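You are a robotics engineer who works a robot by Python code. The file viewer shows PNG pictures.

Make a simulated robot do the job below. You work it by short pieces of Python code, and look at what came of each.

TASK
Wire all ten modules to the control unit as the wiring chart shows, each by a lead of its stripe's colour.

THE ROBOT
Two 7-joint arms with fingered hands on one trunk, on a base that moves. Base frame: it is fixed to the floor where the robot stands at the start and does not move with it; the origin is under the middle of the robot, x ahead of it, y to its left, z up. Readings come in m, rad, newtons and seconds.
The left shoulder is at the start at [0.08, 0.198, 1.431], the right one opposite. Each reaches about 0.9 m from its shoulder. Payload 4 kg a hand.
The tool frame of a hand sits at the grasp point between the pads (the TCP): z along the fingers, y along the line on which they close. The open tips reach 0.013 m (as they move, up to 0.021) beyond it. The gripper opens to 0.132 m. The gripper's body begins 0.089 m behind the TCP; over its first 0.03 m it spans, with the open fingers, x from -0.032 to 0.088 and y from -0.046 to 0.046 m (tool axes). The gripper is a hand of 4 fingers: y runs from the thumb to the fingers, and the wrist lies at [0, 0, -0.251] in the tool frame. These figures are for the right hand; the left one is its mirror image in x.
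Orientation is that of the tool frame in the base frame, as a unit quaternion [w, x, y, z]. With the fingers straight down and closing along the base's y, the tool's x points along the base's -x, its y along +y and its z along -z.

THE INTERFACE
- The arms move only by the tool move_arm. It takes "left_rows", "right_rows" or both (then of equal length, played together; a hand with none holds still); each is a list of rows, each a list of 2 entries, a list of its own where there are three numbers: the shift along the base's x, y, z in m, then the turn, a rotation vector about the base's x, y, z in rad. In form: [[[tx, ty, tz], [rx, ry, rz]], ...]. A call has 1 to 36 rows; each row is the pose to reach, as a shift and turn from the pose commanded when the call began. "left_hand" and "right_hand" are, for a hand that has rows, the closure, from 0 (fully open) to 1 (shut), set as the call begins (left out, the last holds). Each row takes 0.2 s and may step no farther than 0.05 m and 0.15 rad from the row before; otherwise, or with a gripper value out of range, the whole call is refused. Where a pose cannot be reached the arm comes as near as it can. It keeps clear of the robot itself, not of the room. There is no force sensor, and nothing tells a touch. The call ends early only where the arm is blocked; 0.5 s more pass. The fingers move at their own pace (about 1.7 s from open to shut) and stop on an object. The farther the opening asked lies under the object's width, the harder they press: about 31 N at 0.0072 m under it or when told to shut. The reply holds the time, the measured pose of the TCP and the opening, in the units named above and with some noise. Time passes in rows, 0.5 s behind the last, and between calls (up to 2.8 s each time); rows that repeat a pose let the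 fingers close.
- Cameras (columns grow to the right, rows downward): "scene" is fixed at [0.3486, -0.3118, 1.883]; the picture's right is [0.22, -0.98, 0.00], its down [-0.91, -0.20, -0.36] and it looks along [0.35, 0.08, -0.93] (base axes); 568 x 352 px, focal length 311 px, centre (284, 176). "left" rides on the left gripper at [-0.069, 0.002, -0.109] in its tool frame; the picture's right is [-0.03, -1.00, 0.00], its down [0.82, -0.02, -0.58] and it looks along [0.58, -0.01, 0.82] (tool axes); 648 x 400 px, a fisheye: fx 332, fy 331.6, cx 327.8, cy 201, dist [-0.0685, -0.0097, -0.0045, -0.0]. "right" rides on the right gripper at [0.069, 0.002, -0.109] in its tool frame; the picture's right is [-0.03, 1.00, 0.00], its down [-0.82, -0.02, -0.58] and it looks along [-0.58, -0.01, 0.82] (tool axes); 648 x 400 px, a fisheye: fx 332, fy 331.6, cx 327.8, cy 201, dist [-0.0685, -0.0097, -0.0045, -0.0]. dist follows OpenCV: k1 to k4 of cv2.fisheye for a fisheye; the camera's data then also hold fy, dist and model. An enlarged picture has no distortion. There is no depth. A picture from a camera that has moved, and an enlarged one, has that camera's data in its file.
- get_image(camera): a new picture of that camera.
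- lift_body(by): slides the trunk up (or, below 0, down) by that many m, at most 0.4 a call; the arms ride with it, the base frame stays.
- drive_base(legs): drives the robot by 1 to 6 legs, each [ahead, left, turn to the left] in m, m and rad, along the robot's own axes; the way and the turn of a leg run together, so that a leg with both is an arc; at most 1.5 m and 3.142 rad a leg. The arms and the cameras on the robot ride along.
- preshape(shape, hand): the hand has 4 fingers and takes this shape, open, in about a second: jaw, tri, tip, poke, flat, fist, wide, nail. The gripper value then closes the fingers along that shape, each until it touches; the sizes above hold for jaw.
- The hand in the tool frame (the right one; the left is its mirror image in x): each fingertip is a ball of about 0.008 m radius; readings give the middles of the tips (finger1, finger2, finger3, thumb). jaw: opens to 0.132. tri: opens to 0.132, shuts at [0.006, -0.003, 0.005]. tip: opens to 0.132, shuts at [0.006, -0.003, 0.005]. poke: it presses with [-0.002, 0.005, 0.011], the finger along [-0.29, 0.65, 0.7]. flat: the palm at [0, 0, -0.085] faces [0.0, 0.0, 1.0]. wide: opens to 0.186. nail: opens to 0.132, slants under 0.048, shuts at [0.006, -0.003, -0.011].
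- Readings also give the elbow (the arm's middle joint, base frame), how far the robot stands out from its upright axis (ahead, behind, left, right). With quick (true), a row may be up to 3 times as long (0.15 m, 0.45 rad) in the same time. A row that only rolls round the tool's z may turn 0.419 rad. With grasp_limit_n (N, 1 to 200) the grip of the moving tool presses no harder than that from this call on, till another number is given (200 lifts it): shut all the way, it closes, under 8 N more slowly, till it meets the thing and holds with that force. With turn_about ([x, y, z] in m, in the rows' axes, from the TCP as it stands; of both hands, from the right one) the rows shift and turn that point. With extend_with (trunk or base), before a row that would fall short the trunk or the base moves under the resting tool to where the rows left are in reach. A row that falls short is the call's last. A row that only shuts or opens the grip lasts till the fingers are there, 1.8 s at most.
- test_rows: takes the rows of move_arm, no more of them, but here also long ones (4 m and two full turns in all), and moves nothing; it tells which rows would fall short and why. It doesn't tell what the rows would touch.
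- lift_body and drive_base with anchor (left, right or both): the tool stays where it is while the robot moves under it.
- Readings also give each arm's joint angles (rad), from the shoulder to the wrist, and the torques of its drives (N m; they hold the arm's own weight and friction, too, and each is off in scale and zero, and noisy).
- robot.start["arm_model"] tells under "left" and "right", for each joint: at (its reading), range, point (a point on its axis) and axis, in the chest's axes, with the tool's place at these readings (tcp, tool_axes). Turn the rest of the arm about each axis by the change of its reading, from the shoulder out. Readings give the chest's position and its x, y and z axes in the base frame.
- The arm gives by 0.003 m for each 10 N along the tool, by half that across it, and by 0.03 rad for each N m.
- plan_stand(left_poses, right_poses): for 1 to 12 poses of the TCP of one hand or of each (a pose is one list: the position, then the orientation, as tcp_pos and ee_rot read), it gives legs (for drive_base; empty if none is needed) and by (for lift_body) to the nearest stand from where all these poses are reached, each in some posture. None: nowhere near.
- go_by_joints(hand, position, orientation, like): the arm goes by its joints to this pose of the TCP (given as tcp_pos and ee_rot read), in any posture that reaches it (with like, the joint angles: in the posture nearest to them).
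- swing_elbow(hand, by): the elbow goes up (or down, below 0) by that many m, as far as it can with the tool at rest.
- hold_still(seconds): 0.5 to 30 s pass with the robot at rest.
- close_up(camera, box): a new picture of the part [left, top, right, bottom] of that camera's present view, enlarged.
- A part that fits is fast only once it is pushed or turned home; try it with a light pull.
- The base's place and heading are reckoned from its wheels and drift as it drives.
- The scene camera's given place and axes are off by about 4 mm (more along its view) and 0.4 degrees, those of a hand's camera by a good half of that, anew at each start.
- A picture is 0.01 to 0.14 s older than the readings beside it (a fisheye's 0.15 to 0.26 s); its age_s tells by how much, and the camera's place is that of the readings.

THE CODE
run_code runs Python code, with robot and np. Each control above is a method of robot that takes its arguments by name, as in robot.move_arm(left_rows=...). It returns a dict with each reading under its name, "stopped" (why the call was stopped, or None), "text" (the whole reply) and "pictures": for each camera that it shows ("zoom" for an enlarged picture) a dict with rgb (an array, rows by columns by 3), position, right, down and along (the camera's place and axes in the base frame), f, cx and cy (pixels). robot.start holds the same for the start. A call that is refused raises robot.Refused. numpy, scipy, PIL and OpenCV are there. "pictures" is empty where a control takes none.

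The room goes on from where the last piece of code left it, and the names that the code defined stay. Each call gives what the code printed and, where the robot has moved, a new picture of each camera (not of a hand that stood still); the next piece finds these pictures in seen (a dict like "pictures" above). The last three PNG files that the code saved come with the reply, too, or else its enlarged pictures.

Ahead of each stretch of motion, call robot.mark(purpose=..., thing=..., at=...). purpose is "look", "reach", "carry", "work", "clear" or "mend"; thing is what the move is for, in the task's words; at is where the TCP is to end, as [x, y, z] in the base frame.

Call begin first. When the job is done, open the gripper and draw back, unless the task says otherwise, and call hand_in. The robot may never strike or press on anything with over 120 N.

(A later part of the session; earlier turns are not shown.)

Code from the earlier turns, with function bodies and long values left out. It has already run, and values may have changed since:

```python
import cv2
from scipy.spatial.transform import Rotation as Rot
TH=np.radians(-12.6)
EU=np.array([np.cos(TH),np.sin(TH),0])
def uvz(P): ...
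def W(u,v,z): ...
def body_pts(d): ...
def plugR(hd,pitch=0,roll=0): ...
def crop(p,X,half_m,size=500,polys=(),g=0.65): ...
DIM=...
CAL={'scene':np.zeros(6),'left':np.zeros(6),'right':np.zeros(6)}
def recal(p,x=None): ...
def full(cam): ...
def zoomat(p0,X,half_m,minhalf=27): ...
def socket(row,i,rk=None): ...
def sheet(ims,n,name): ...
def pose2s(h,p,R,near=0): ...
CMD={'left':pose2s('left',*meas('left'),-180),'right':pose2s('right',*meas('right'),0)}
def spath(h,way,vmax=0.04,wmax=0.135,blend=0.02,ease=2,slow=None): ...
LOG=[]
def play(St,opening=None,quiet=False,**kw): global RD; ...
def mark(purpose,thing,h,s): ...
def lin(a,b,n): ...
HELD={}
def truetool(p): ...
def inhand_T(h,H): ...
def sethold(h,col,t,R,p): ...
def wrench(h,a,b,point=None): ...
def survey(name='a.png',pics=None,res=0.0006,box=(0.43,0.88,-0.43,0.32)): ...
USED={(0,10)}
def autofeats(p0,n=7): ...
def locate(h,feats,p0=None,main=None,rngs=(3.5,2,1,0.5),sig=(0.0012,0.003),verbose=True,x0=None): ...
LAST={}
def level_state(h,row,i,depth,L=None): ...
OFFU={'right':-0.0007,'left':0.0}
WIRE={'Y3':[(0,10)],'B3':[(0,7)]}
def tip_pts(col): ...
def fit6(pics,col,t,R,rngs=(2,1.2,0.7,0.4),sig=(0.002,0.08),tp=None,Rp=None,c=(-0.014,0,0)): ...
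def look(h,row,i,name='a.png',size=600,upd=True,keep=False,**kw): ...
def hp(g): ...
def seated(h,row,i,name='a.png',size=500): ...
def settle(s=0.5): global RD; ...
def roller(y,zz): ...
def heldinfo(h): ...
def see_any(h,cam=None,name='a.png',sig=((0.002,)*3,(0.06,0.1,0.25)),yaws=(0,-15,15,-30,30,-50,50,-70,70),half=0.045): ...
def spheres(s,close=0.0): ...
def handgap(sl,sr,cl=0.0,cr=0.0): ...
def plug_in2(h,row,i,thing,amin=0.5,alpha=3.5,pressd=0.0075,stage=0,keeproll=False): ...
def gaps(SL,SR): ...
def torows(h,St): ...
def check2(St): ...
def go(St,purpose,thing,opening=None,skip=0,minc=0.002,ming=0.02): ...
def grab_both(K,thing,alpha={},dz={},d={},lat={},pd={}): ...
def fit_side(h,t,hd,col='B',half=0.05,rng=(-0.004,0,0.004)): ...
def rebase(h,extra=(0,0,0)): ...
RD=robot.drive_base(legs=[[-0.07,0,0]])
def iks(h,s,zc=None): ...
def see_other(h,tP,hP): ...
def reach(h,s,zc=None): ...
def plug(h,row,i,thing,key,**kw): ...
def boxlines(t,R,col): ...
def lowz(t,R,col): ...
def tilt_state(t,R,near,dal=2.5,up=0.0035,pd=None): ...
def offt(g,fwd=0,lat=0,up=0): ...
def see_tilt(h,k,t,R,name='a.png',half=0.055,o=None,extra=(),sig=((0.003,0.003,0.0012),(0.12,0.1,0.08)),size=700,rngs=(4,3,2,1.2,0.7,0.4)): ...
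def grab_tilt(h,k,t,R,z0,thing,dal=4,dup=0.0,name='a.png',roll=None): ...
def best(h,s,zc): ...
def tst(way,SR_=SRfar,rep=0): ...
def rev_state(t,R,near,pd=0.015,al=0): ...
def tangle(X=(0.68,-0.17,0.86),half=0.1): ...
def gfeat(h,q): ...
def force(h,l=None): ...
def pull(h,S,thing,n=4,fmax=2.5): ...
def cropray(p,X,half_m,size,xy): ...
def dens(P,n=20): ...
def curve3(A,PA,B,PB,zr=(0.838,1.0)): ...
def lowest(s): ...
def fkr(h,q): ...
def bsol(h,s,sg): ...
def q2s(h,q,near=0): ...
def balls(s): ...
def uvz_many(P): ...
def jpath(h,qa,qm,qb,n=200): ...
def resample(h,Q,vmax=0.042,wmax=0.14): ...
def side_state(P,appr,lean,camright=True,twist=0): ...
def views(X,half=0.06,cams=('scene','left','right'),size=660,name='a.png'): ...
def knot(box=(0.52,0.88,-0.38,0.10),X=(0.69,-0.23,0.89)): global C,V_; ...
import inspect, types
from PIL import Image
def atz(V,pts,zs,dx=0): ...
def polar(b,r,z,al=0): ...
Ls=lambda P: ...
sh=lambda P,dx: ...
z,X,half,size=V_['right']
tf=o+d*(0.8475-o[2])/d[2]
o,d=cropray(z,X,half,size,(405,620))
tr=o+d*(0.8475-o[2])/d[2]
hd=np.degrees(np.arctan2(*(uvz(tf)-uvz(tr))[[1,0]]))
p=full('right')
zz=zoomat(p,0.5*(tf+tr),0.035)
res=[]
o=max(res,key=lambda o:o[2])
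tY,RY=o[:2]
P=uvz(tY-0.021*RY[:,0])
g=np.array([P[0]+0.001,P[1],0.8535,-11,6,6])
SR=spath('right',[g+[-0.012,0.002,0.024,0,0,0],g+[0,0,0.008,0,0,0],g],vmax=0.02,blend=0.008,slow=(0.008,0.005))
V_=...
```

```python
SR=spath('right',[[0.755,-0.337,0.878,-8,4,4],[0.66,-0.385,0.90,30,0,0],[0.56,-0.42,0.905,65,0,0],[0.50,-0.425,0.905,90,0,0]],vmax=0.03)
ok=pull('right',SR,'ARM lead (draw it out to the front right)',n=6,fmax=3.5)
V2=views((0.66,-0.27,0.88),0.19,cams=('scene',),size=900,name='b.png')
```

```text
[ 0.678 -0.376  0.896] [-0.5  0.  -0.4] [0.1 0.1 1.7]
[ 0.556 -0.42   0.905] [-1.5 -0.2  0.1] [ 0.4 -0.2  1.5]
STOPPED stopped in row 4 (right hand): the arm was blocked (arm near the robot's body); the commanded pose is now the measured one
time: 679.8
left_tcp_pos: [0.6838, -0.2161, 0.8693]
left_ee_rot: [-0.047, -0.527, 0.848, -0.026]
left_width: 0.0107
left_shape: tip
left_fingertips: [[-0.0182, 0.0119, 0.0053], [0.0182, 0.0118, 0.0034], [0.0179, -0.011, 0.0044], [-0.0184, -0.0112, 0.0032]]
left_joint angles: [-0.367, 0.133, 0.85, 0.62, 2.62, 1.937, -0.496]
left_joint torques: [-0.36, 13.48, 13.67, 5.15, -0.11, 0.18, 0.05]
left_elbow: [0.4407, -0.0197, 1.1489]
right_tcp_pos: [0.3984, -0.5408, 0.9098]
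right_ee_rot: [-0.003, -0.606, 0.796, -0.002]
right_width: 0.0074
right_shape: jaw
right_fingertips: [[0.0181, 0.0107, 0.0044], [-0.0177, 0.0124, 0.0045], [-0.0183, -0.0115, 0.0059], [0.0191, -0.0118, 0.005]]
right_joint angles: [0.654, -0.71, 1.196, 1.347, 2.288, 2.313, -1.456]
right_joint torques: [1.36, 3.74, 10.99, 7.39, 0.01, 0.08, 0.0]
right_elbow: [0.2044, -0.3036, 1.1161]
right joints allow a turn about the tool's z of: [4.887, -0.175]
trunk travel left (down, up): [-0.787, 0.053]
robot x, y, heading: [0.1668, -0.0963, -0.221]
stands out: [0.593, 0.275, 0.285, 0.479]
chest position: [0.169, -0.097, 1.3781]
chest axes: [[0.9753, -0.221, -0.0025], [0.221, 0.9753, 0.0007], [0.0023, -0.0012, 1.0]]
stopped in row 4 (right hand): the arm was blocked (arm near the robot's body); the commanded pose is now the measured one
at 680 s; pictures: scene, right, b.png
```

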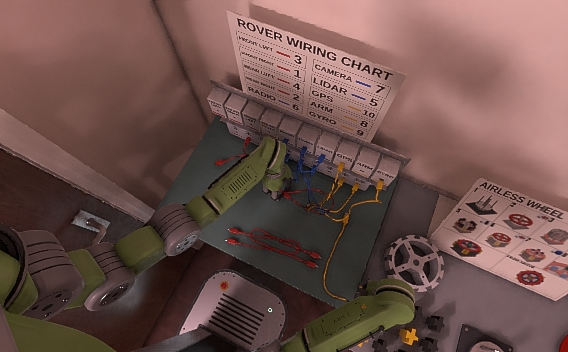

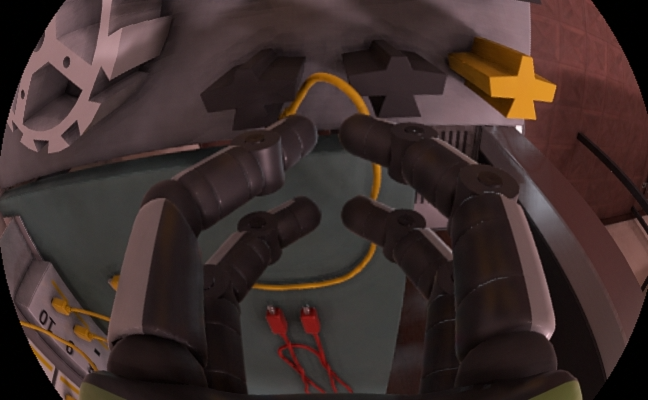

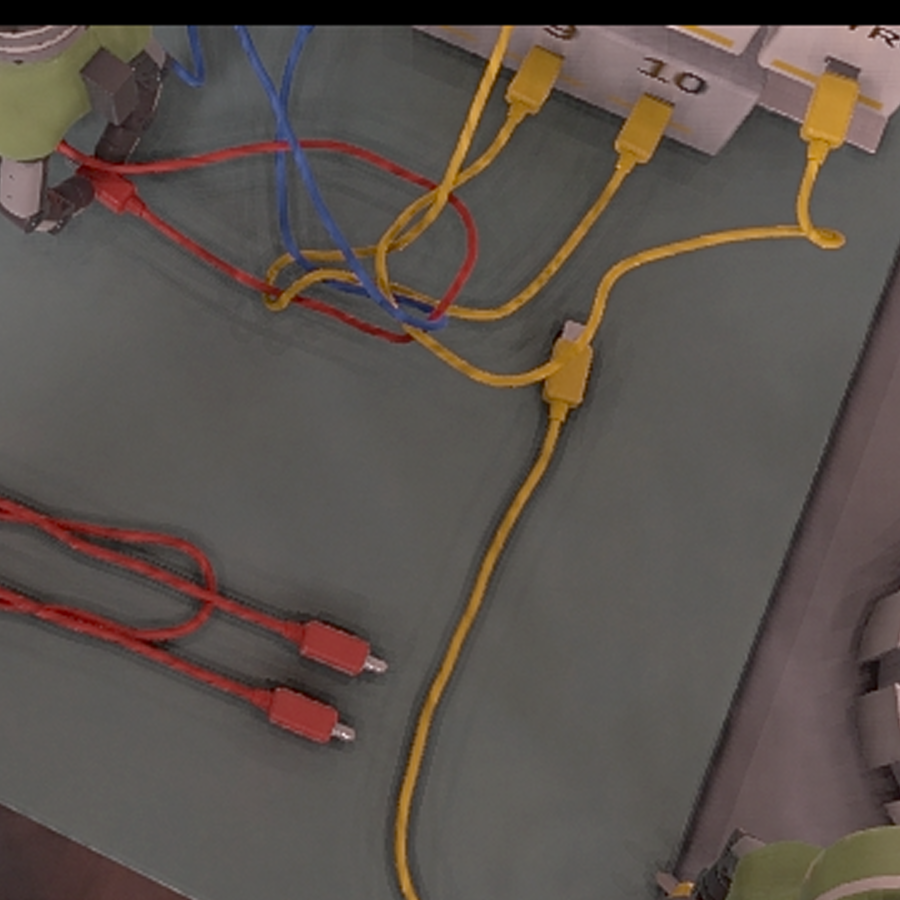

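```python
print(CMD['right'].round(3))
c=CMD['right'];SR=spath('right',[[0.535,-0.42,0.94,75,0,0],[0.60,-0.39,1.0,40,0,0]],vmax=0.03)
go({'right':SR},'mend','ARM lead (pulled out of its socket)',{'right':0.0235});settle()
C=survey('b.png',res=0.0005,box=(0.42,0.88,-0.55,-0.05))
V_=views((0.53,-0.42,0.85),0.09,cams=('scene','right'),size=700)
```

```text
[ 0.508 -0.423  0.904 87.165 -0.412  0.026]
right t=682.5 [ 0.5985 -0.3909  0.9997] [39.7 -0.1  0. ] err mm [-1.5 -0.9 -0.3] deg [-0.3 -0.1  0. ] w=22.9 q [ 0.43 -0.56  1.43  1.16  1.98  2.72 -0.72]
0 R [0.8565 0.1357] 2 n 53 area 221
1 R [0.7106 0.1956] 131 n 35 area 488
2 R [ 0.7162 -0.0699] 78 n 44 area 460
3 R [ 0.5699 -0.2734] -87 n 51 area 448
4 R [ 0.5389 -0.2723] -87 n 55 area 434
5 R [0.522 0.03 ] 104 n 55 area 430
6 R [0.488  0.0214] 104 n 48 area 437
7 B [ 0.8429 -0.0706] 48 n 20 area 212
8 B [ 0.8395 -0.1463] -64 n 12 area 230
9 Y [ 0.8474 -0.2419] -8 n 20 area 226
10 Y [ 0.8568 -0.2953] -3 n 41 area 243
11 Y [ 0.7355 -0.3032] 9 n 47 area 568
at 683 s; pictures: scene, right, b.png, a.png
```

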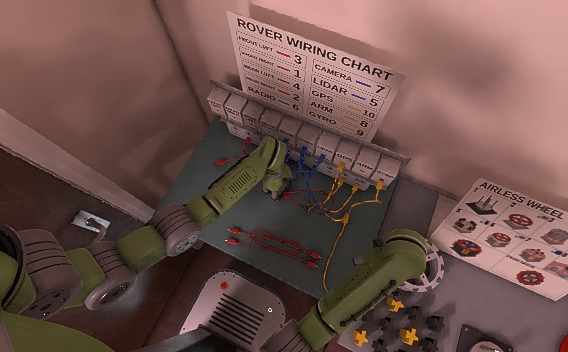

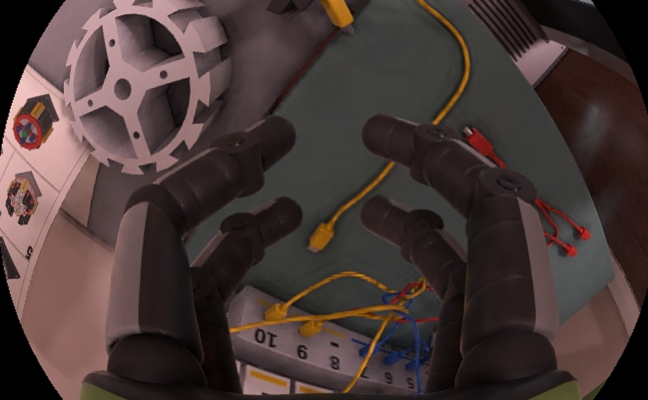

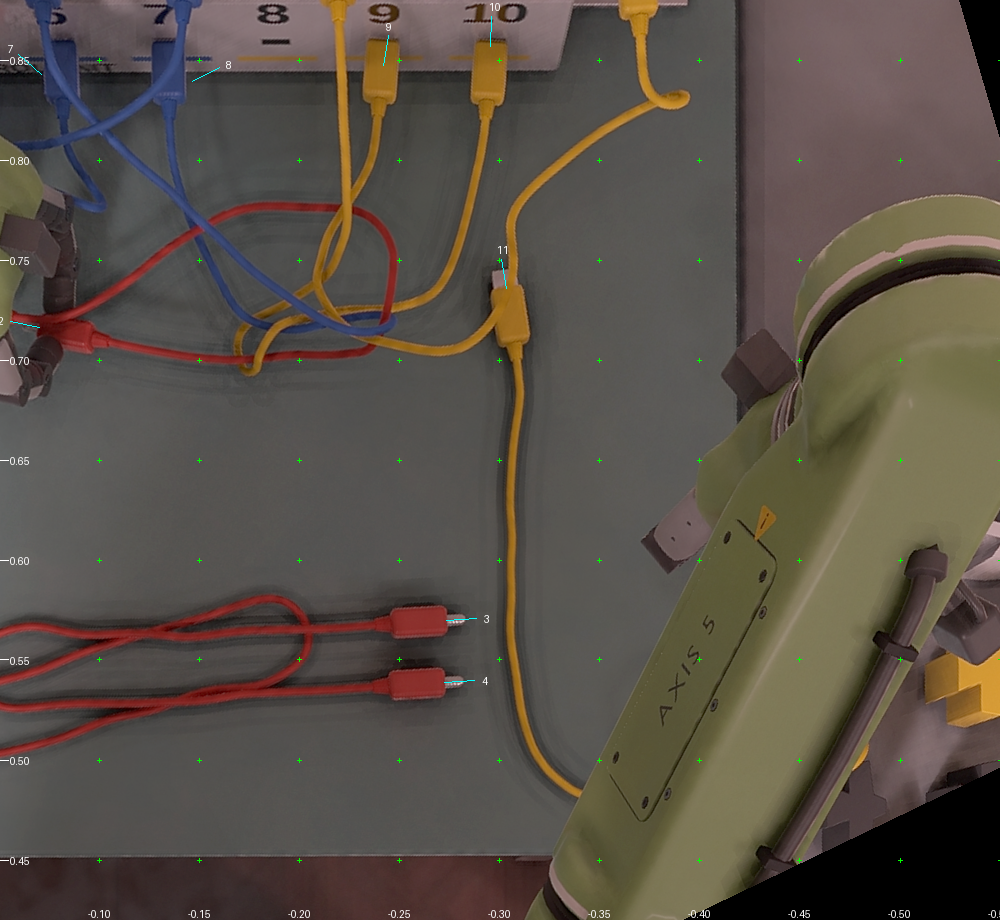

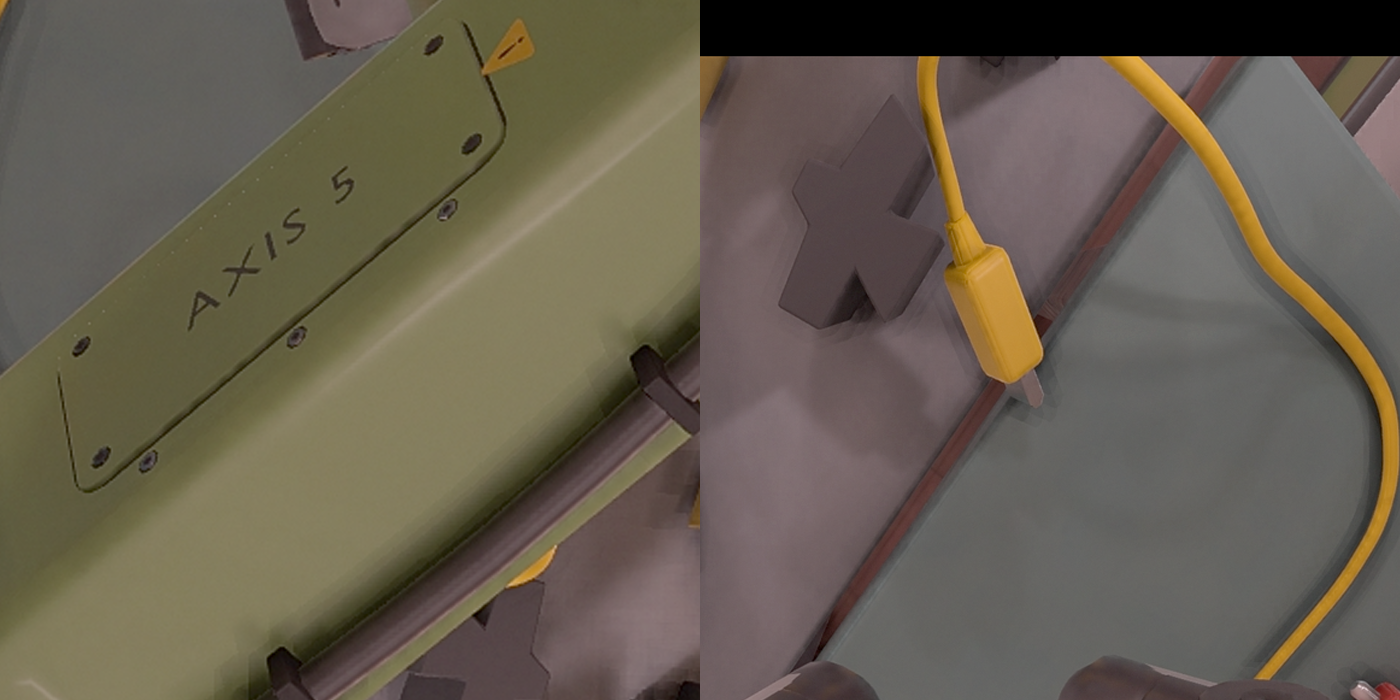

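```python
p=full('scene');ims=[]
for f in ((1,10),(1,8),(0,9),(0,10)):
    X=socket(*f)-0.012*EU;z=zoomat(p,X,0.03);ims.append(crop(z,X,0.03,450,[]))
sheet(ims,4,'a.png')
s0=robot.start['pictures']['scene']['rgb'];s1=p['rgb']
Image.fromarray(np.hstack([cv2.resize(s[220:352,330:500],None,fx=5,fy=5,interpolation=cv2.INTER_CUBIC) for s in (s0,s1)])).save('b.png')
```

```text
at 683 s; pictures: a.png, b.png
```

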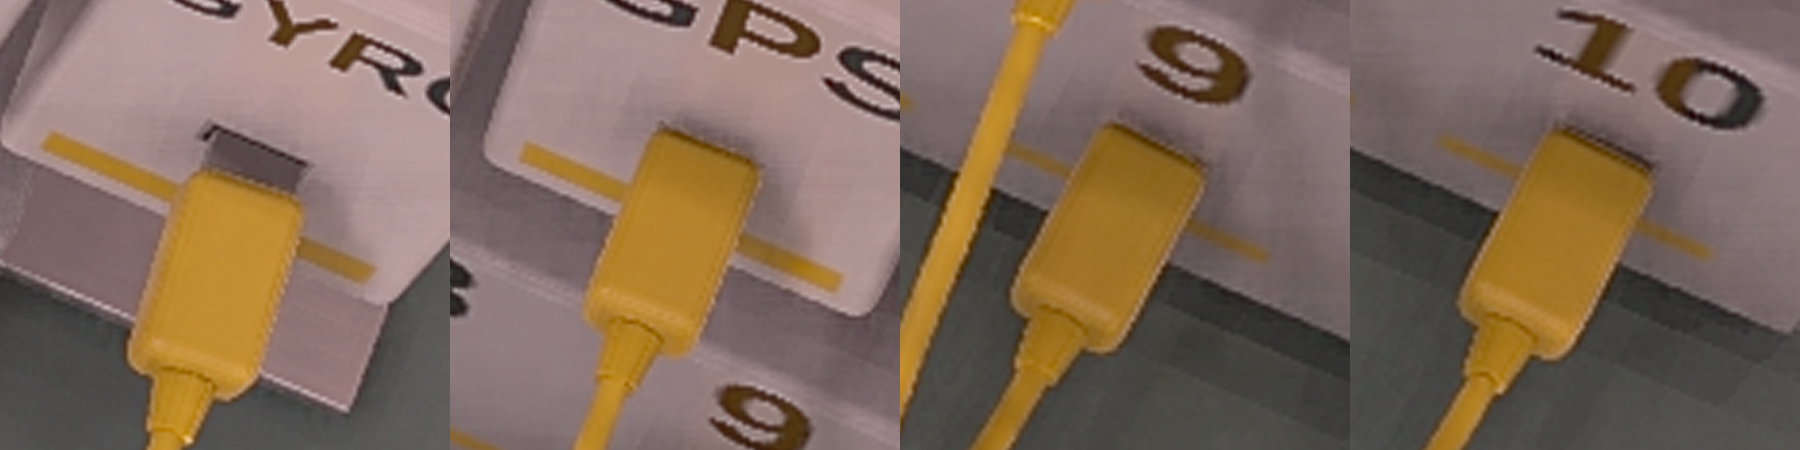

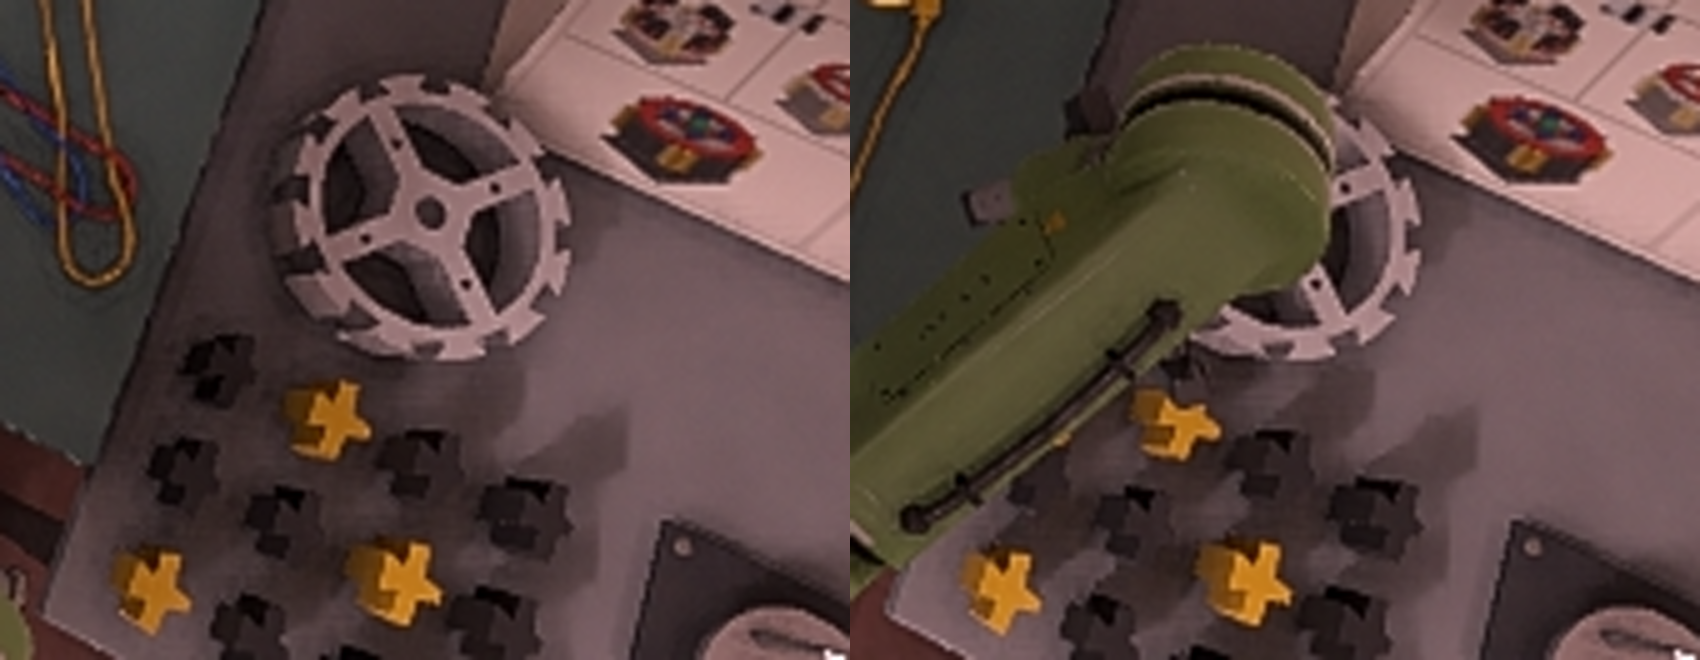

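```python
USED.discard((1,9));USED.discard((1,10));WIRE['Y1']=[];WIRE['Y2']=[(0,9)]
s=uvz(socket(1,10));pre=np.array([s[0]-0.031,s[1]+0.002,s[2]+0.04,-2,2.5,0])
SR=spath('right',[[0.72,-0.36,1.055,12,4,0],pre+[-0.012,0,0.008,0,0,0],pre],vmax=0.035)
go({'right':SR},'mend','GYRO plug (partly pulled out)',{'right':0.0235});settle()
p0=full('right');x,V=locate('right',autofeats(p0),p0);t0=socket(1,10)-0.008*EU;z=zoomat(p0,t0-0.02*EU,0.045);recal(z,CAL['right']+x)
res=[fit6([z],'Y',t0,plugR(TH+np.radians(y),np.radians(pt)),(4,3,2,1.2,0.7,0.4),((0.002,0.002,0.0008),0.1)) for y in (0,-7) for pt in (0,6)]
tG,RG,n,e,sd=max(res,key=lambda o:o[2]);print((uvz(tG-socket(1,10))*1000).round(1),Rot.from_matrix(plugR(TH).T@RG).as_euler('ZYX',degrees=True).round(1),n,e)
Image.fromarray(crop(z,t0-0.02*EU,0.045,700,[(tG+body_pts(DIM['Y'])@RG.T,(0,255,0),True)])).save('a.png');print(np.round((pose2s('right',*truetool(z),0)-CMD['right'])*[1000,1000,1000,1,1,1],1))
```

```text
right t=685.2 [ 0.8135 -0.3469  1.0304] [-2.1  2.2  0.1] err mm [ 0.9 -1.4  0.2] deg [-0.1 -0.3  0.1] w=22.9 q [0.17 0.48 0.56 1.03 1.99 2.71 0.28]
locate [0.9 0.4 0.9] +- [0.32 0.31 0.29] [ 0.3 -0.2  1.5] s1.10:20/0.2 h1.10:22/0.4 s1.7:19/0.2 s0.8:28/0.2 h0.8:28/0.2 s0.7:17/0.2 s0.6:17/0.2
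[-5.4 -0.9 -1.8] [ 4.2 -1.5 -2.1] 81 0.5519224827816351
[ 1.5 -2.  -0.   0.1  0.1  0. ]
at 686 s; pictures: scene, right, a.png
```

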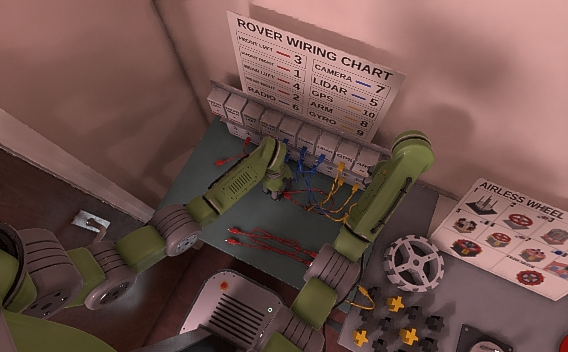

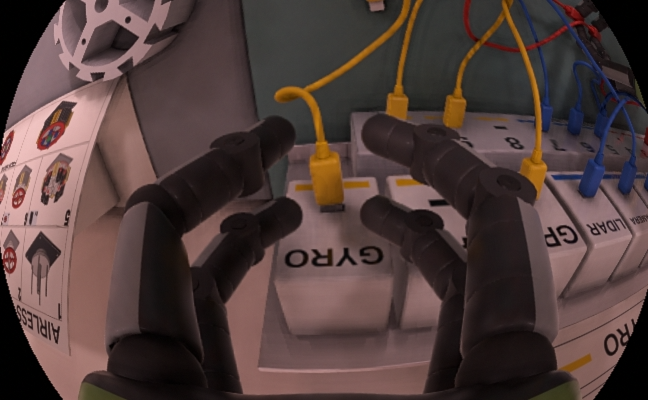

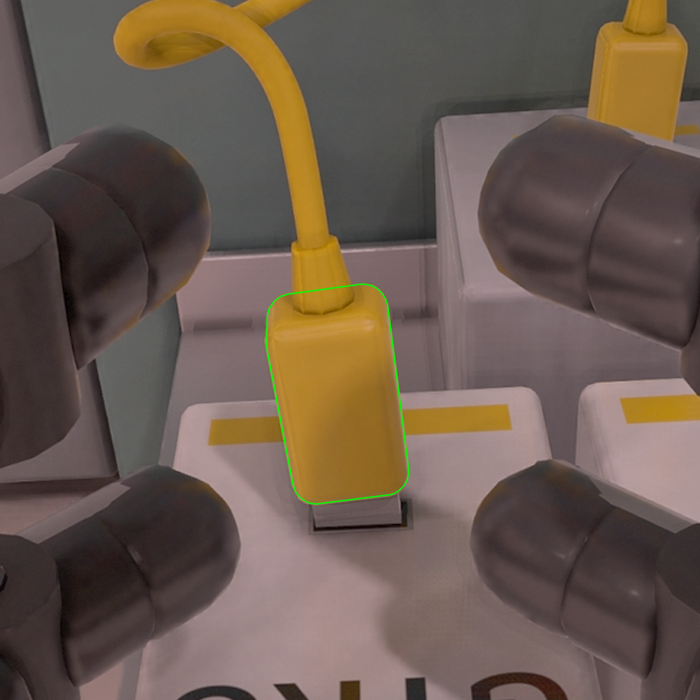

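```python
P=uvz(tG-0.0205*RG[:,0]);g=np.array([P[0]-0.0015,P[1]+0.002+0.0008,P[2]+0.003,1,3,0]);print(g.round(4))
S=spath('right',[g+[0,0,0.016,0,0,0],g],vmax=0.016,blend=0.005,ease=0,slow=(0.012,0.005));mark('mend','GYRO plug (partly pulled out)','right',g);b=LOG[-1]
play({'right':S});print(wrench('right',b,LOG[-1])[0].round(1))
play({'right':[g]*3},{'right':DIM['Y']['W']-0.0075},quiet=True);settle();print(wrench('right',b,LOG[-1])[0].round(1))
p0=full('right');x,V=locate('right',[f for f in autofeats(p0) if f!=(1,10)],p0);z=zoomat(p0,tG-0.012*EU,0.034);recal(z,CAL['right']+x)
t2,R2,n,e,sd=fit6([z],'Y',tG,RG,(3,2,1.2,0.7,0.4),(0.002,0.1));print((uvz(t2-socket(1,10))*1000).round(1),Rot.from_matrix(plugR(TH).T@R2).as_euler('ZYX',degrees=True).round(1),n)
sethold('right','Y',t2,R2,z);print(inhand_T('right',HELD['right']));look('right',1,10)
```

```text
[ 0.8162 -0.3471  0.9909  1.      3.      0.    ]
right t=687.0 [ 0.8148 -0.3483  0.9896] [ 0.8  3.2 -0. ] err mm [-1.4 -1.2 -1.2] deg [-0.2  0.2 -0. ] w=22.9 q [0.18 0.49 0.4  1.1  2.15 2.52 0.39]
[ 1.3  0.1 -0.4]
[ 1.5 -0.2 -0.6]
locate [1.1 0.4 0.2] +- [0.67 0.66 0.55] [ 0.4 -2.  -0.2] s1.7:20/0.2 s0.8:28/0.1 h0.8:28/0.2
[-4.8 -0.7 -2.3] [ 2.4 -6.5 -0.3] 68
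[21.58  0.59 -4.27  1.67  3.18 -0.2 ]
locate [1.3 0.8 0.1] +- [0.48 0.31 0.3 ] [-0.2 -1.3 -0.4] h1.10:18/0.1 s1.7:19/0.1 s0.8:28/0.2 h0.8:28/0.2
held [21.56  0.6  -4.06  1.66  3.89 -0.2 ] n 69 res 0.40
tip: ahead 4.25 left -0.01 up -1.12 | front face: ahead -4.67 left -0.34 up -2.25 | yaw 2.2 pitch 7.2 roll -0.4
hand-CMD [ 0.9 -1.6 -0.1 -0.3  0.3 -0.1]
at 689 s; pictures: scene, right, a.png
```

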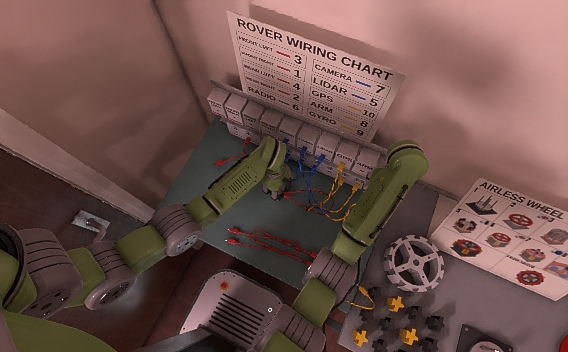

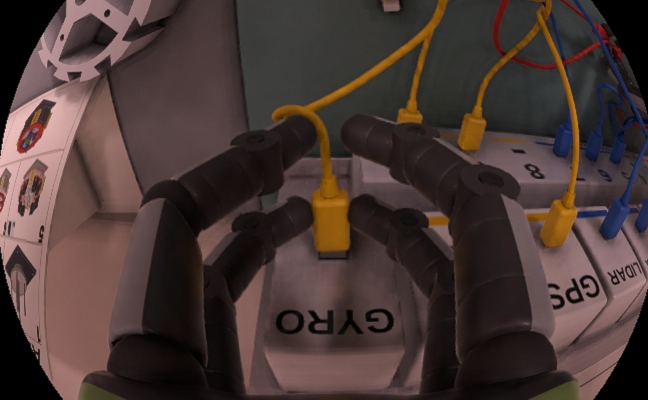

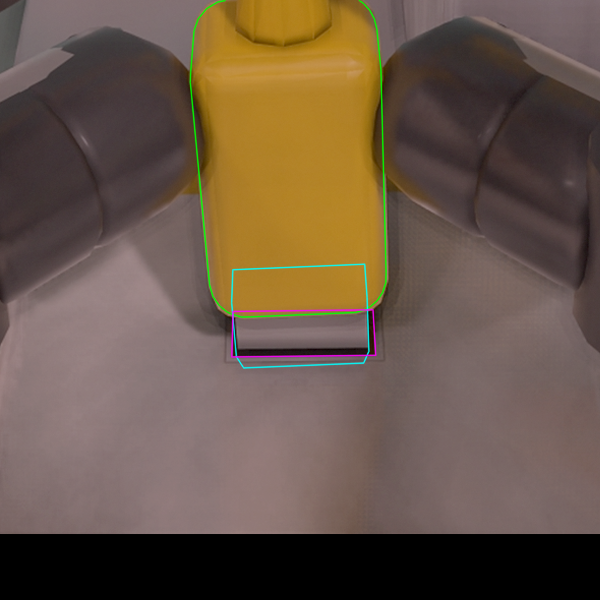

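```python
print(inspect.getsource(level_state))
h='right';LAST[h]['base']=LOG[-1];OFFU[h]=float(np.clip(LAST[h]['tp'][0]-CMD[h][0],-0.003,0.002))
print(level_state(h,1,10,0.0062).round(4),CMD[h].round(4))
plug(h,1,10,'GYRO plug (press home again)','Y2',stage=1)
```

```text
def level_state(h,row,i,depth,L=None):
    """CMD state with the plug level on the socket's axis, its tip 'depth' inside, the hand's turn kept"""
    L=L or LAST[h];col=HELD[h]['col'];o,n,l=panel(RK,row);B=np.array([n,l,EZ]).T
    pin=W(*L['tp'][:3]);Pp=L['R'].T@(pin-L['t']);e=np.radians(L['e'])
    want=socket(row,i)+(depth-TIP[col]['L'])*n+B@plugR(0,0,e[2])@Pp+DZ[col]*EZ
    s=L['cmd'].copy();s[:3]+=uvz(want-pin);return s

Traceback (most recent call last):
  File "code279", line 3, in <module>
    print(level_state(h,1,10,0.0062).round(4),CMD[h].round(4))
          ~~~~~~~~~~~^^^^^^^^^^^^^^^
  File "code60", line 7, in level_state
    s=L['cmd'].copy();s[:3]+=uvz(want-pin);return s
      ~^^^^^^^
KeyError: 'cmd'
at 689 s; pictures: none, as the robot has not moved
```

```python
LAST[h]['cmd']=CMD[h].copy();print(level_state(h,1,10,0.0062).round(4),CMD[h].round(4))
plug(h,1,10,'GYRO plug (press home again)','Y2',stage=1)
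```

```text
[ 0.8185 -0.3459  0.9954  1.      3.      0.    ] [ 0.8162 -0.3471  0.9909  1.      3.      0.    ]
push force [ 2.2  0.6 -0.3]
locate [ 0.2  1.  -0.1] +- [0.46 0.32 0.33] [ 1.3  0.5 -0.9] h1.10:13/0.1 s1.7:19/0.2 s0.8:28/0.2 h0.8:28/0.2
held [ 16.04  -0.2  -14.73  -1.06 -24.3   -0.75] n 25 res 0.95
tip: ahead 10.21 left 0.01 up -11.97 | front face: ahead 1.81 left 0.10 up -8.74 | yaw -0.6 pitch -21.0 roll -0.7
hand-CMD [-0.4 -1.5 -0.6 -0.4 -0.2 -0.1]
label shift left 0.1 up 1.1 match 0.95
gap mm 7.53 (raw 6.49)
ODD FIT
{'Y3': [(0, 10), (1, 8)], 'B3': [(0, 7), (1, 6)], 'R1': [(0, 2)], 'Y1': [], 'Y2': [(0, 9)], 'B2': [(0, 5), (1, 7)], 'B1': [(0, 6), (1, 5)]}
at 691 s; pictures: scene, right, a.png
```

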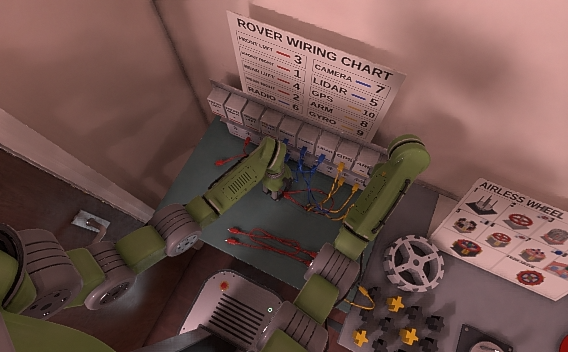

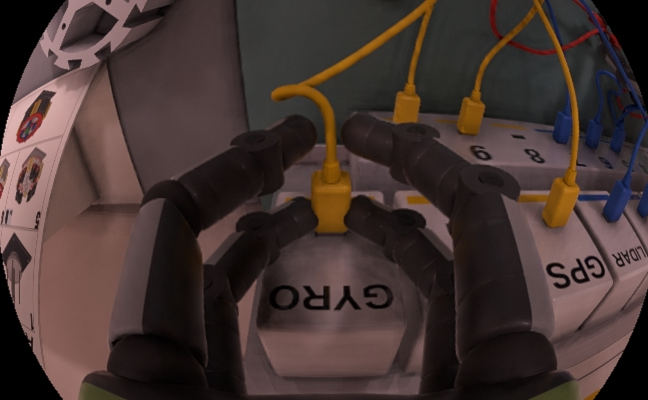

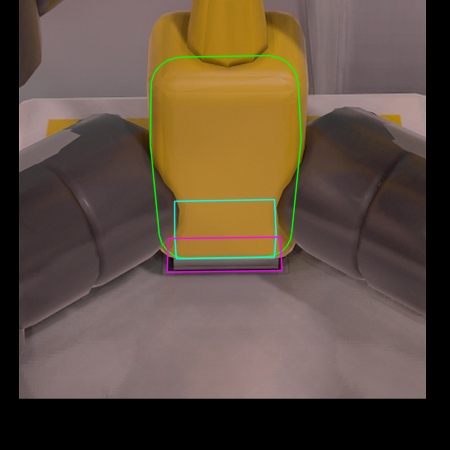

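```python
s=uvz(socket(1,10));g=np.array([s[0]-0.0245,s[1]+0.0015,s[2]+0.0005,0,3,0]);c=CMD[h].copy()
mark('mend','GYRO plug (partly pulled out)',h,g);play({h:[c,c]+lin(c,g,3)},{h:0.0235});settle()
p0=full('right');x,V=locate('right',[f for f in autofeats(p0)],p0);z=zoomat(p0,socket(1,10)-0.016*EU,0.034);recal(z,CAL['right']+x)
res=[fit6([z],'Y',socket(1,10)-d*EU,plugR(TH,np.radians(pt)),(3,2,1.2,0.7,0.4),((0.002,0.002,0.0006),0.1)) for d in (0.001,0.004) for pt in (0,6)]
t2,R2,n,e,sd=max(res,key=lambda o:o[2]);print((uvz(t2-socket(1,10))*1000).round(1),Rot.from_matrix(plugR(TH).T@R2).as_euler('ZYX',degrees=True).round(1),n)
tp=pose2s('right',*truetool(z),0);print('pinch rel plug',(R2.T@(W(*tp[:3])-t2)*1000).round(1),((tp-CMD[h])[:3]*1000).round(1))
Image.fromarray(crop(z,socket(1,10)-0.016*EU,0.034,700,[(t2+body_pts(DIM['Y'])@R2.T,(0,255,0),True)])).save('a.png')
```

```text
right t=693.3 [ 0.8178 -0.3471  0.9912] [-0.4  3.2  0. ] err mm [-1.2 -1.1  0.6] deg [-0.4  0.2  0. ] w=22.9 q [0.18 0.5  0.39 1.1  2.16 2.51 0.41]
locate [0.2 0.5 0.4] +- [0.67 0.66 0.54] [1.3 0.1 0.3] s1.7:19/0.1 s0.8:28/0.1 h0.8:28/0.1
[-4.5 -0.4 -0.3] [ 0.9  4.4 -0.2] 81
pinch rel plug [-20.1   0.3  -0.6] [-0.1 -1.9  0.1]
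at 694 s; pictures: scene, right, a.png
```

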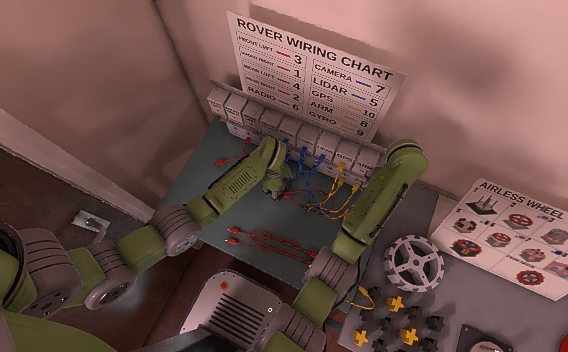

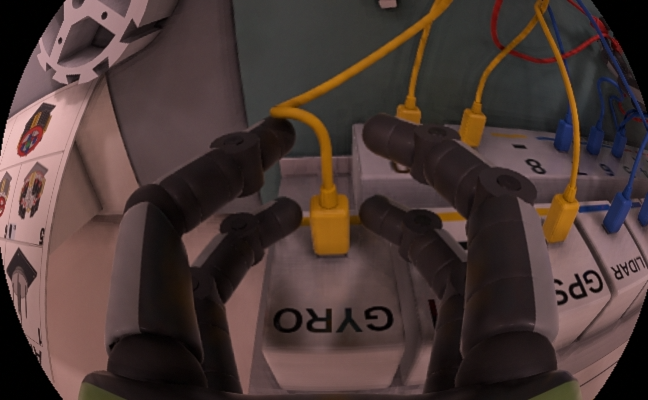

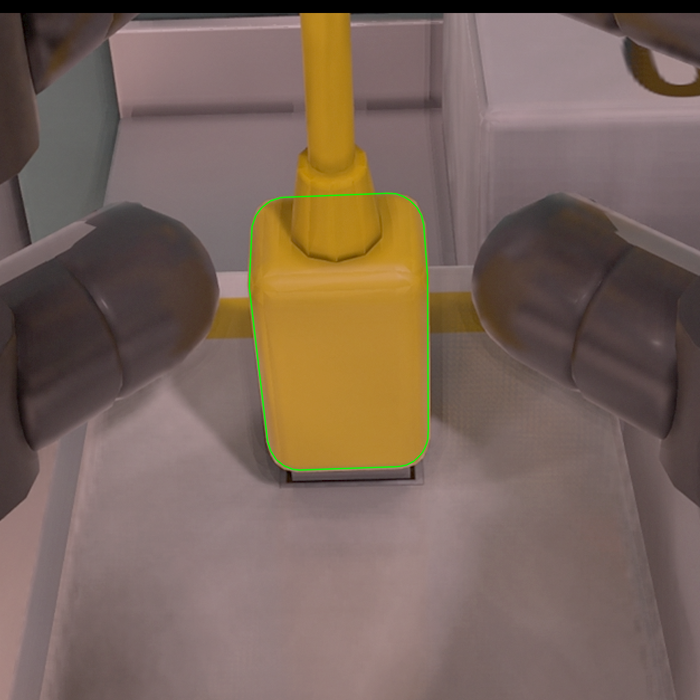

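```python
mark('work','GYRO plug (press home again)',h,CMD[h]+[0.0045,0,0,0,0,0]);g=CMD[h]+[0,0,0.0007,0,0,0]
play({h:[g]*3},{h:DIM['Y']['W']-0.0075},quiet=True);settle();base=LOG[-1]
p0=full('right');x,V=locate('right',[f for f in autofeats(p0)],p0);z=zoomat(p0,socket(1,10)-0.016*EU,0.034);recal(z,CAL['right']+x)
t3,R3,n,e,sd=fit6([z],'Y',t2,R2,(2,1.2,0.7,0.4),((0.002,0.002,0.0006),0.05));sethold(h,'Y',t3,R3,z);print(inhand_T(h,HELD[h]),n)
play({h:lin(g,g+[0.0115,0,-0.0004,0.,0.5,0],5)},quiet=True);print('push',wrench(h,base,LOG[-1])[0].round(1))
gp=seated(h,1,10,size=600)
```

```text
locate [0.5 0.7 0.5] +- [0.65 0.66 0.54] [ 1.5 -0.8  0. ] s1.7:20/0.1 s0.8:28/0.1 h0.8:28/0.1
[18.27  0.27 -2.62 -0.77 -8.04 -0.28] 78
push [5.  0.  0.1]
locate [ 0.9 -0.3 -0.2] +- [0.46 0.31 0.32] [-0.5 -0.5 -0.6] h1.10:14/0.1 s1.7:19/0.1 s0.8:28/0.2 h0.8:28/0.3
held [ 14.33   0.18 -10.47   0.12 -30.32   0.41] n 44 res 1.00
tip: ahead 8.83 left 0.15 up -12.76 | front face: ahead 0.79 left 0.23 up -8.71 | yaw -0.6 pitch -26.8 roll 0.2
hand-CMD [-1.2 -1.3  0.  -0.4  0.1 -0.2]
label shift left 0.2 up 1.5 match 0.95
gap mm 8.91 (raw 7.48)
at 697 s; pictures: scene, right, a.png
```

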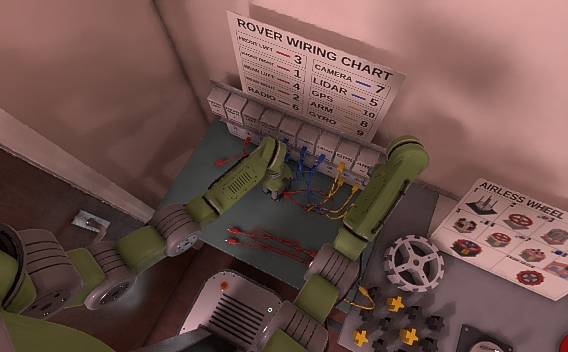

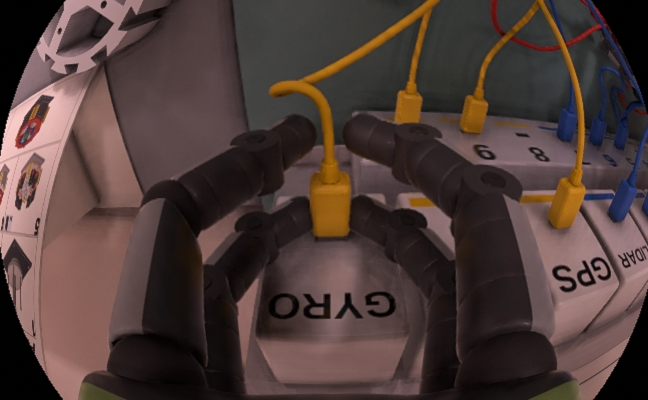

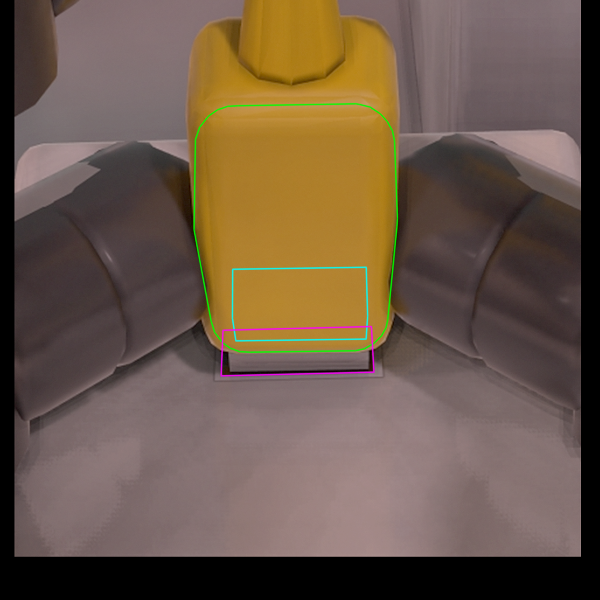

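```python
g=np.array([s[0]-0.0250,s[1]+0.0015,s[2]+0.0015,0,3,0]);c=CMD[h].copy()
mark('mend','GYRO plug (partly pulled out)',h,g);play({h:[c,c]+lin(c,g,3)},{h:0.0235},quiet=True,grasp_limit_n=200)
play({h:[g]*3},{h:DIM['Y']['W']-0.0075},quiet=True);settle();base=LOG[-1];print(RD['right_width'],(np.array(RD['right_fingertips'])[:,1]*1000).round(1))
p0=full('right');x,V=locate('right',[f for f in autofeats(p0)],p0);z=zoomat(p0,socket(1,10)-0.016*EU,0.034);recal(z,CAL['right']+x)
t3,R3,n,e,sd=fit6([z],'Y',t2,R2,(2,1.2,0.7,0.4),((0.002,0.002,0.0004),0.03));sethold(h,'Y',t3,R3,z);print(inhand_T(h,HELD[h]),n,(uvz(t3-socket(1,10))*1000).round(1))
Image.fromarray(crop(z,socket(1,10)-0.016*EU,0.034,600,[(t3+body_pts(DIM['Y'])@R3.T,(0,255,0),True)])).save('b.png')
```

```text
0.0096 [ 11.8  13.7 -13.6 -13.2]
locate [ 0.3 -0.2 -0.4] +- [0.65 0.66 0.54] [-0.5  0.5 -0.4] s1.7:20/0.1 s0.8:28/0.1 h0.8:28/0.2
[19.13  0.11 -3.34 -0.06 -6.85 -0.22] 82 [-5.1 -0.1 -0.2]
at 701 s; pictures: scene, right, b.png
```

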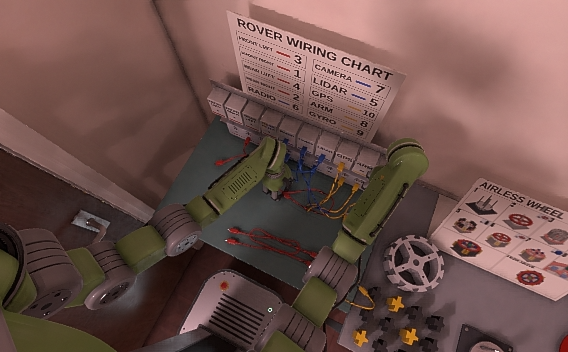

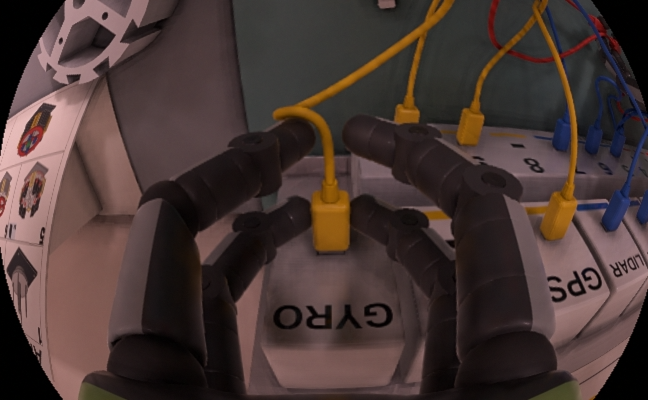

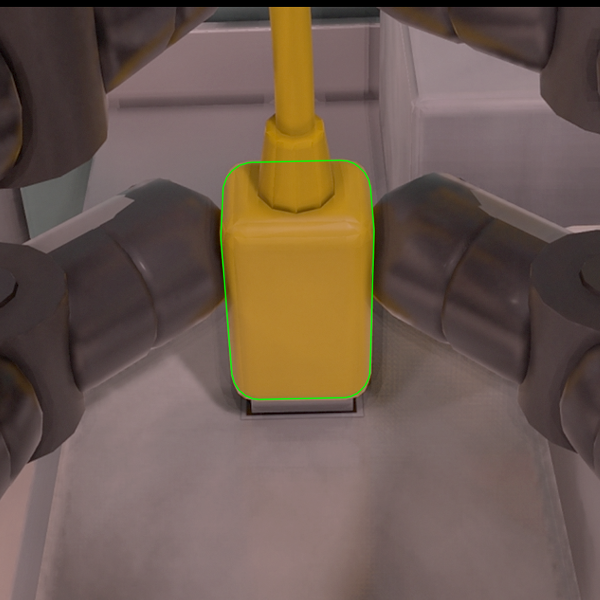

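```python
last=None
for l in LOG:
    k=(l.get('left_shape'),l.get('right_shape'))
    if k!=last: print(round(l['time'],1),k);last=k
for l in LOG:
    P=uvz(np.array(l['right_tcp_pos']))
    if P[0]>0.795 and l['right_width']<0.012: print(round(l['time'],1),l['right_shape'],P.round(3),l['right_width'],(np.array(l['right_fingertips'])[:,1]*1000).round(1))
```

```text
10.1 ('tip', 'jaw')
22.5 jaw [ 0.799 -0.292  0.893] 0.0085 [ 12.2  13.  -13.1 -12.5]
23.5 jaw [ 0.798 -0.292  0.892] 0.0084 [ 12.2  13.  -13.1 -12.5]
24.5 jaw [ 0.8   -0.293  0.892] 0.0085 [ 12.2  13.  -13.1 -12.5]
25.7 jaw [ 0.806 -0.294  0.892] 0.0085 [ 12.2  13.  -13.1 -12.5]
26.4 jaw [ 0.806 -0.292  0.892] 0.0085 [ 12.2  13.  -13.1 -12.5]
27.3 jaw [ 0.806 -0.293  0.894] 0.0084 [ 12.2  13.  -13.1 -12.5]
54.8 jaw [ 0.798 -0.137  0.895] 0.0075 [ 12.3  13.  -13.3 -11.6]
56.2 jaw [ 0.805 -0.138  0.894] 0.0075 [ 12.3  13.  -13.3 -11.6]
57.1 jaw [ 0.803 -0.137  0.894] 0.0075 [ 12.3  13.  -13.3 -11.6]
169.9 jaw [ 0.805 -0.218  0.995] 0.0076 [ 11.9  12.6 -13.5 -11.7]
170.9 jaw [ 0.804 -0.219  0.995] 0.0076 [ 11.9  12.6 -13.5 -11.7]
297.4 jaw [ 0.805 -0.092  0.999] 0.0094 [ 12.5  12.9 -13.3 -12.3]
298.5 jaw [ 0.804 -0.091  1.001] 0.0094 [ 12.5  12.9 -13.3 -12.3]
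299.0 jaw [ 0.804 -0.091  1.001] 0.0089 [ 12.5  12.9 -13.3 -12.3]
360.7 jaw [ 0.803 -0.027  0.996] 0.0082 [ 12.2  12.4 -12.8 -11.1]
362.0 jaw [ 0.803 -0.027  0.998] 0.0082 [ 12.2  12.4 -12.8 -11.1]
362.6 jaw [ 0.802 -0.028  0.998] 0.0074 [ 12.2  12.4 -12.8 -11.1]
384.3 jaw [ 0.797 -0.283  0.996] 0.0085 [ 11.8  14.  -12.  -12.1]
384.9 jaw [ 0.797 -0.283  0.996] 0.0086 [ 11.8  14.  -12.  -12.1]
388.9 jaw [ 0.807 -0.284  0.999] 0.0085 [ 11.8  14.  -12.  -12.1]
389.8 jaw [ 0.805 -0.284  0.998] 0.0084 [ 11.8  14.  -12.  -12.1]
390.3 jaw [ 0.805 -0.284  0.998] 0.0084 [ 11.8  14.  -12.  -12.1]
443.0 jaw [ 0.798 -0.348  0.995] 0.0095 [ 11.7  12.6 -13.1 -11.8]
443.7 jaw [ 0.798 -0.348  0.995] 0.0095 [ 11.7  12.6 -13.1 -11.8]
447.2 jaw [ 0.806 -0.348  0.995] 0.0095 [ 11.7  12.6 -13.1 -11.8]
448.2 jaw [ 0.807 -0.349  0.995] 0.0095 [ 11.7  12.6 -13.1 -11.8]
449.5 jaw [ 0.805 -0.348  0.995] 0.0095 [ 11.7  12.6 -13.1 -11.8]
450.0 jaw [ 0.805 -0.348  0.995] 0.0095 [ 11.7  12.6 -13.1 -11.8]
688.5 jaw [ 0.797 -0.349  0.994] 0.0072 [  9.3  15.2 -13.7 -10.5]
689.1 jaw [ 0.797 -0.349  0.994] 0.0081 [ 11.7  13.9 -15.3 -12.3]
691.0 jaw [ 0.808 -0.346  1.   ] 0.0078 [ 11.7  12.3 -11.7 -12.3]
695.3 jaw [ 0.801 -0.347  0.995] 0.0092 [ 12.8  13.7 -15.  -13.3]
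695.8 jaw [ 0.801 -0.347  0.995] 0.0083 [ 12.8  13.7 -13.9 -12.2]
697.2 jaw [ 0.81  -0.346  0.994] 0.0083 [ 12.8  13.3 -13.4 -12.2]
700.6 jaw [ 0.801 -0.347  0.996] 0.0102 [ 11.8  15.2 -15.2 -11.8]
701.2 jaw [ 0.801 -0.347  0.996] 0.0096 [ 11.8  13.7 -13.6 -13.2]
at 701 s; pictures: none, as the robot has not moved
```

```python
mark('work','GYRO plug (press home again)',h,CMD[h]+[0.005,0,0,0,0,0]);g=CMD[h].copy()
play({h:lin(g,g+[0.0115,0,-0.0012,0.,0.5,0],5)},quiet=True,grasp_limit_n=200);print('push',wrench(h,base,LOG[-1])[0].round(1),(np.array(RD['right_fingertips'])[:,1]*1000).round(1))
gp=seated(h,1,10,size=600)
```

```text
push [1.6 0.1 1.4] [ 11.8  12.4 -12.  -13.2]
locate [ 0.6 -0.5  0. ] +- [0.44 0.31 0.31] [-0.6  0.4 -1.1] h1.10:15/0.0 s1.7:19/0.1 s0.8:28/0.2 h0.8:28/0.2
held [ 14.91  -0.41 -11.59  -1.81 -30.54  -0.35] n 31 res 1.09
tip: ahead 9.33 left -0.71 up -14.77 | front face: ahead 1.33 left -0.38 up -10.67 | yaw -2.4 pitch -27.1 roll -0.3
hand-CMD [-0.8 -1.3 -0.3 -0.4 -0.  -0.1]
label shift left 0.2 up 1.4 match 0.95
gap mm 10.14 (raw 8.81)
at 703 s; pictures: scene, right, a.png
```

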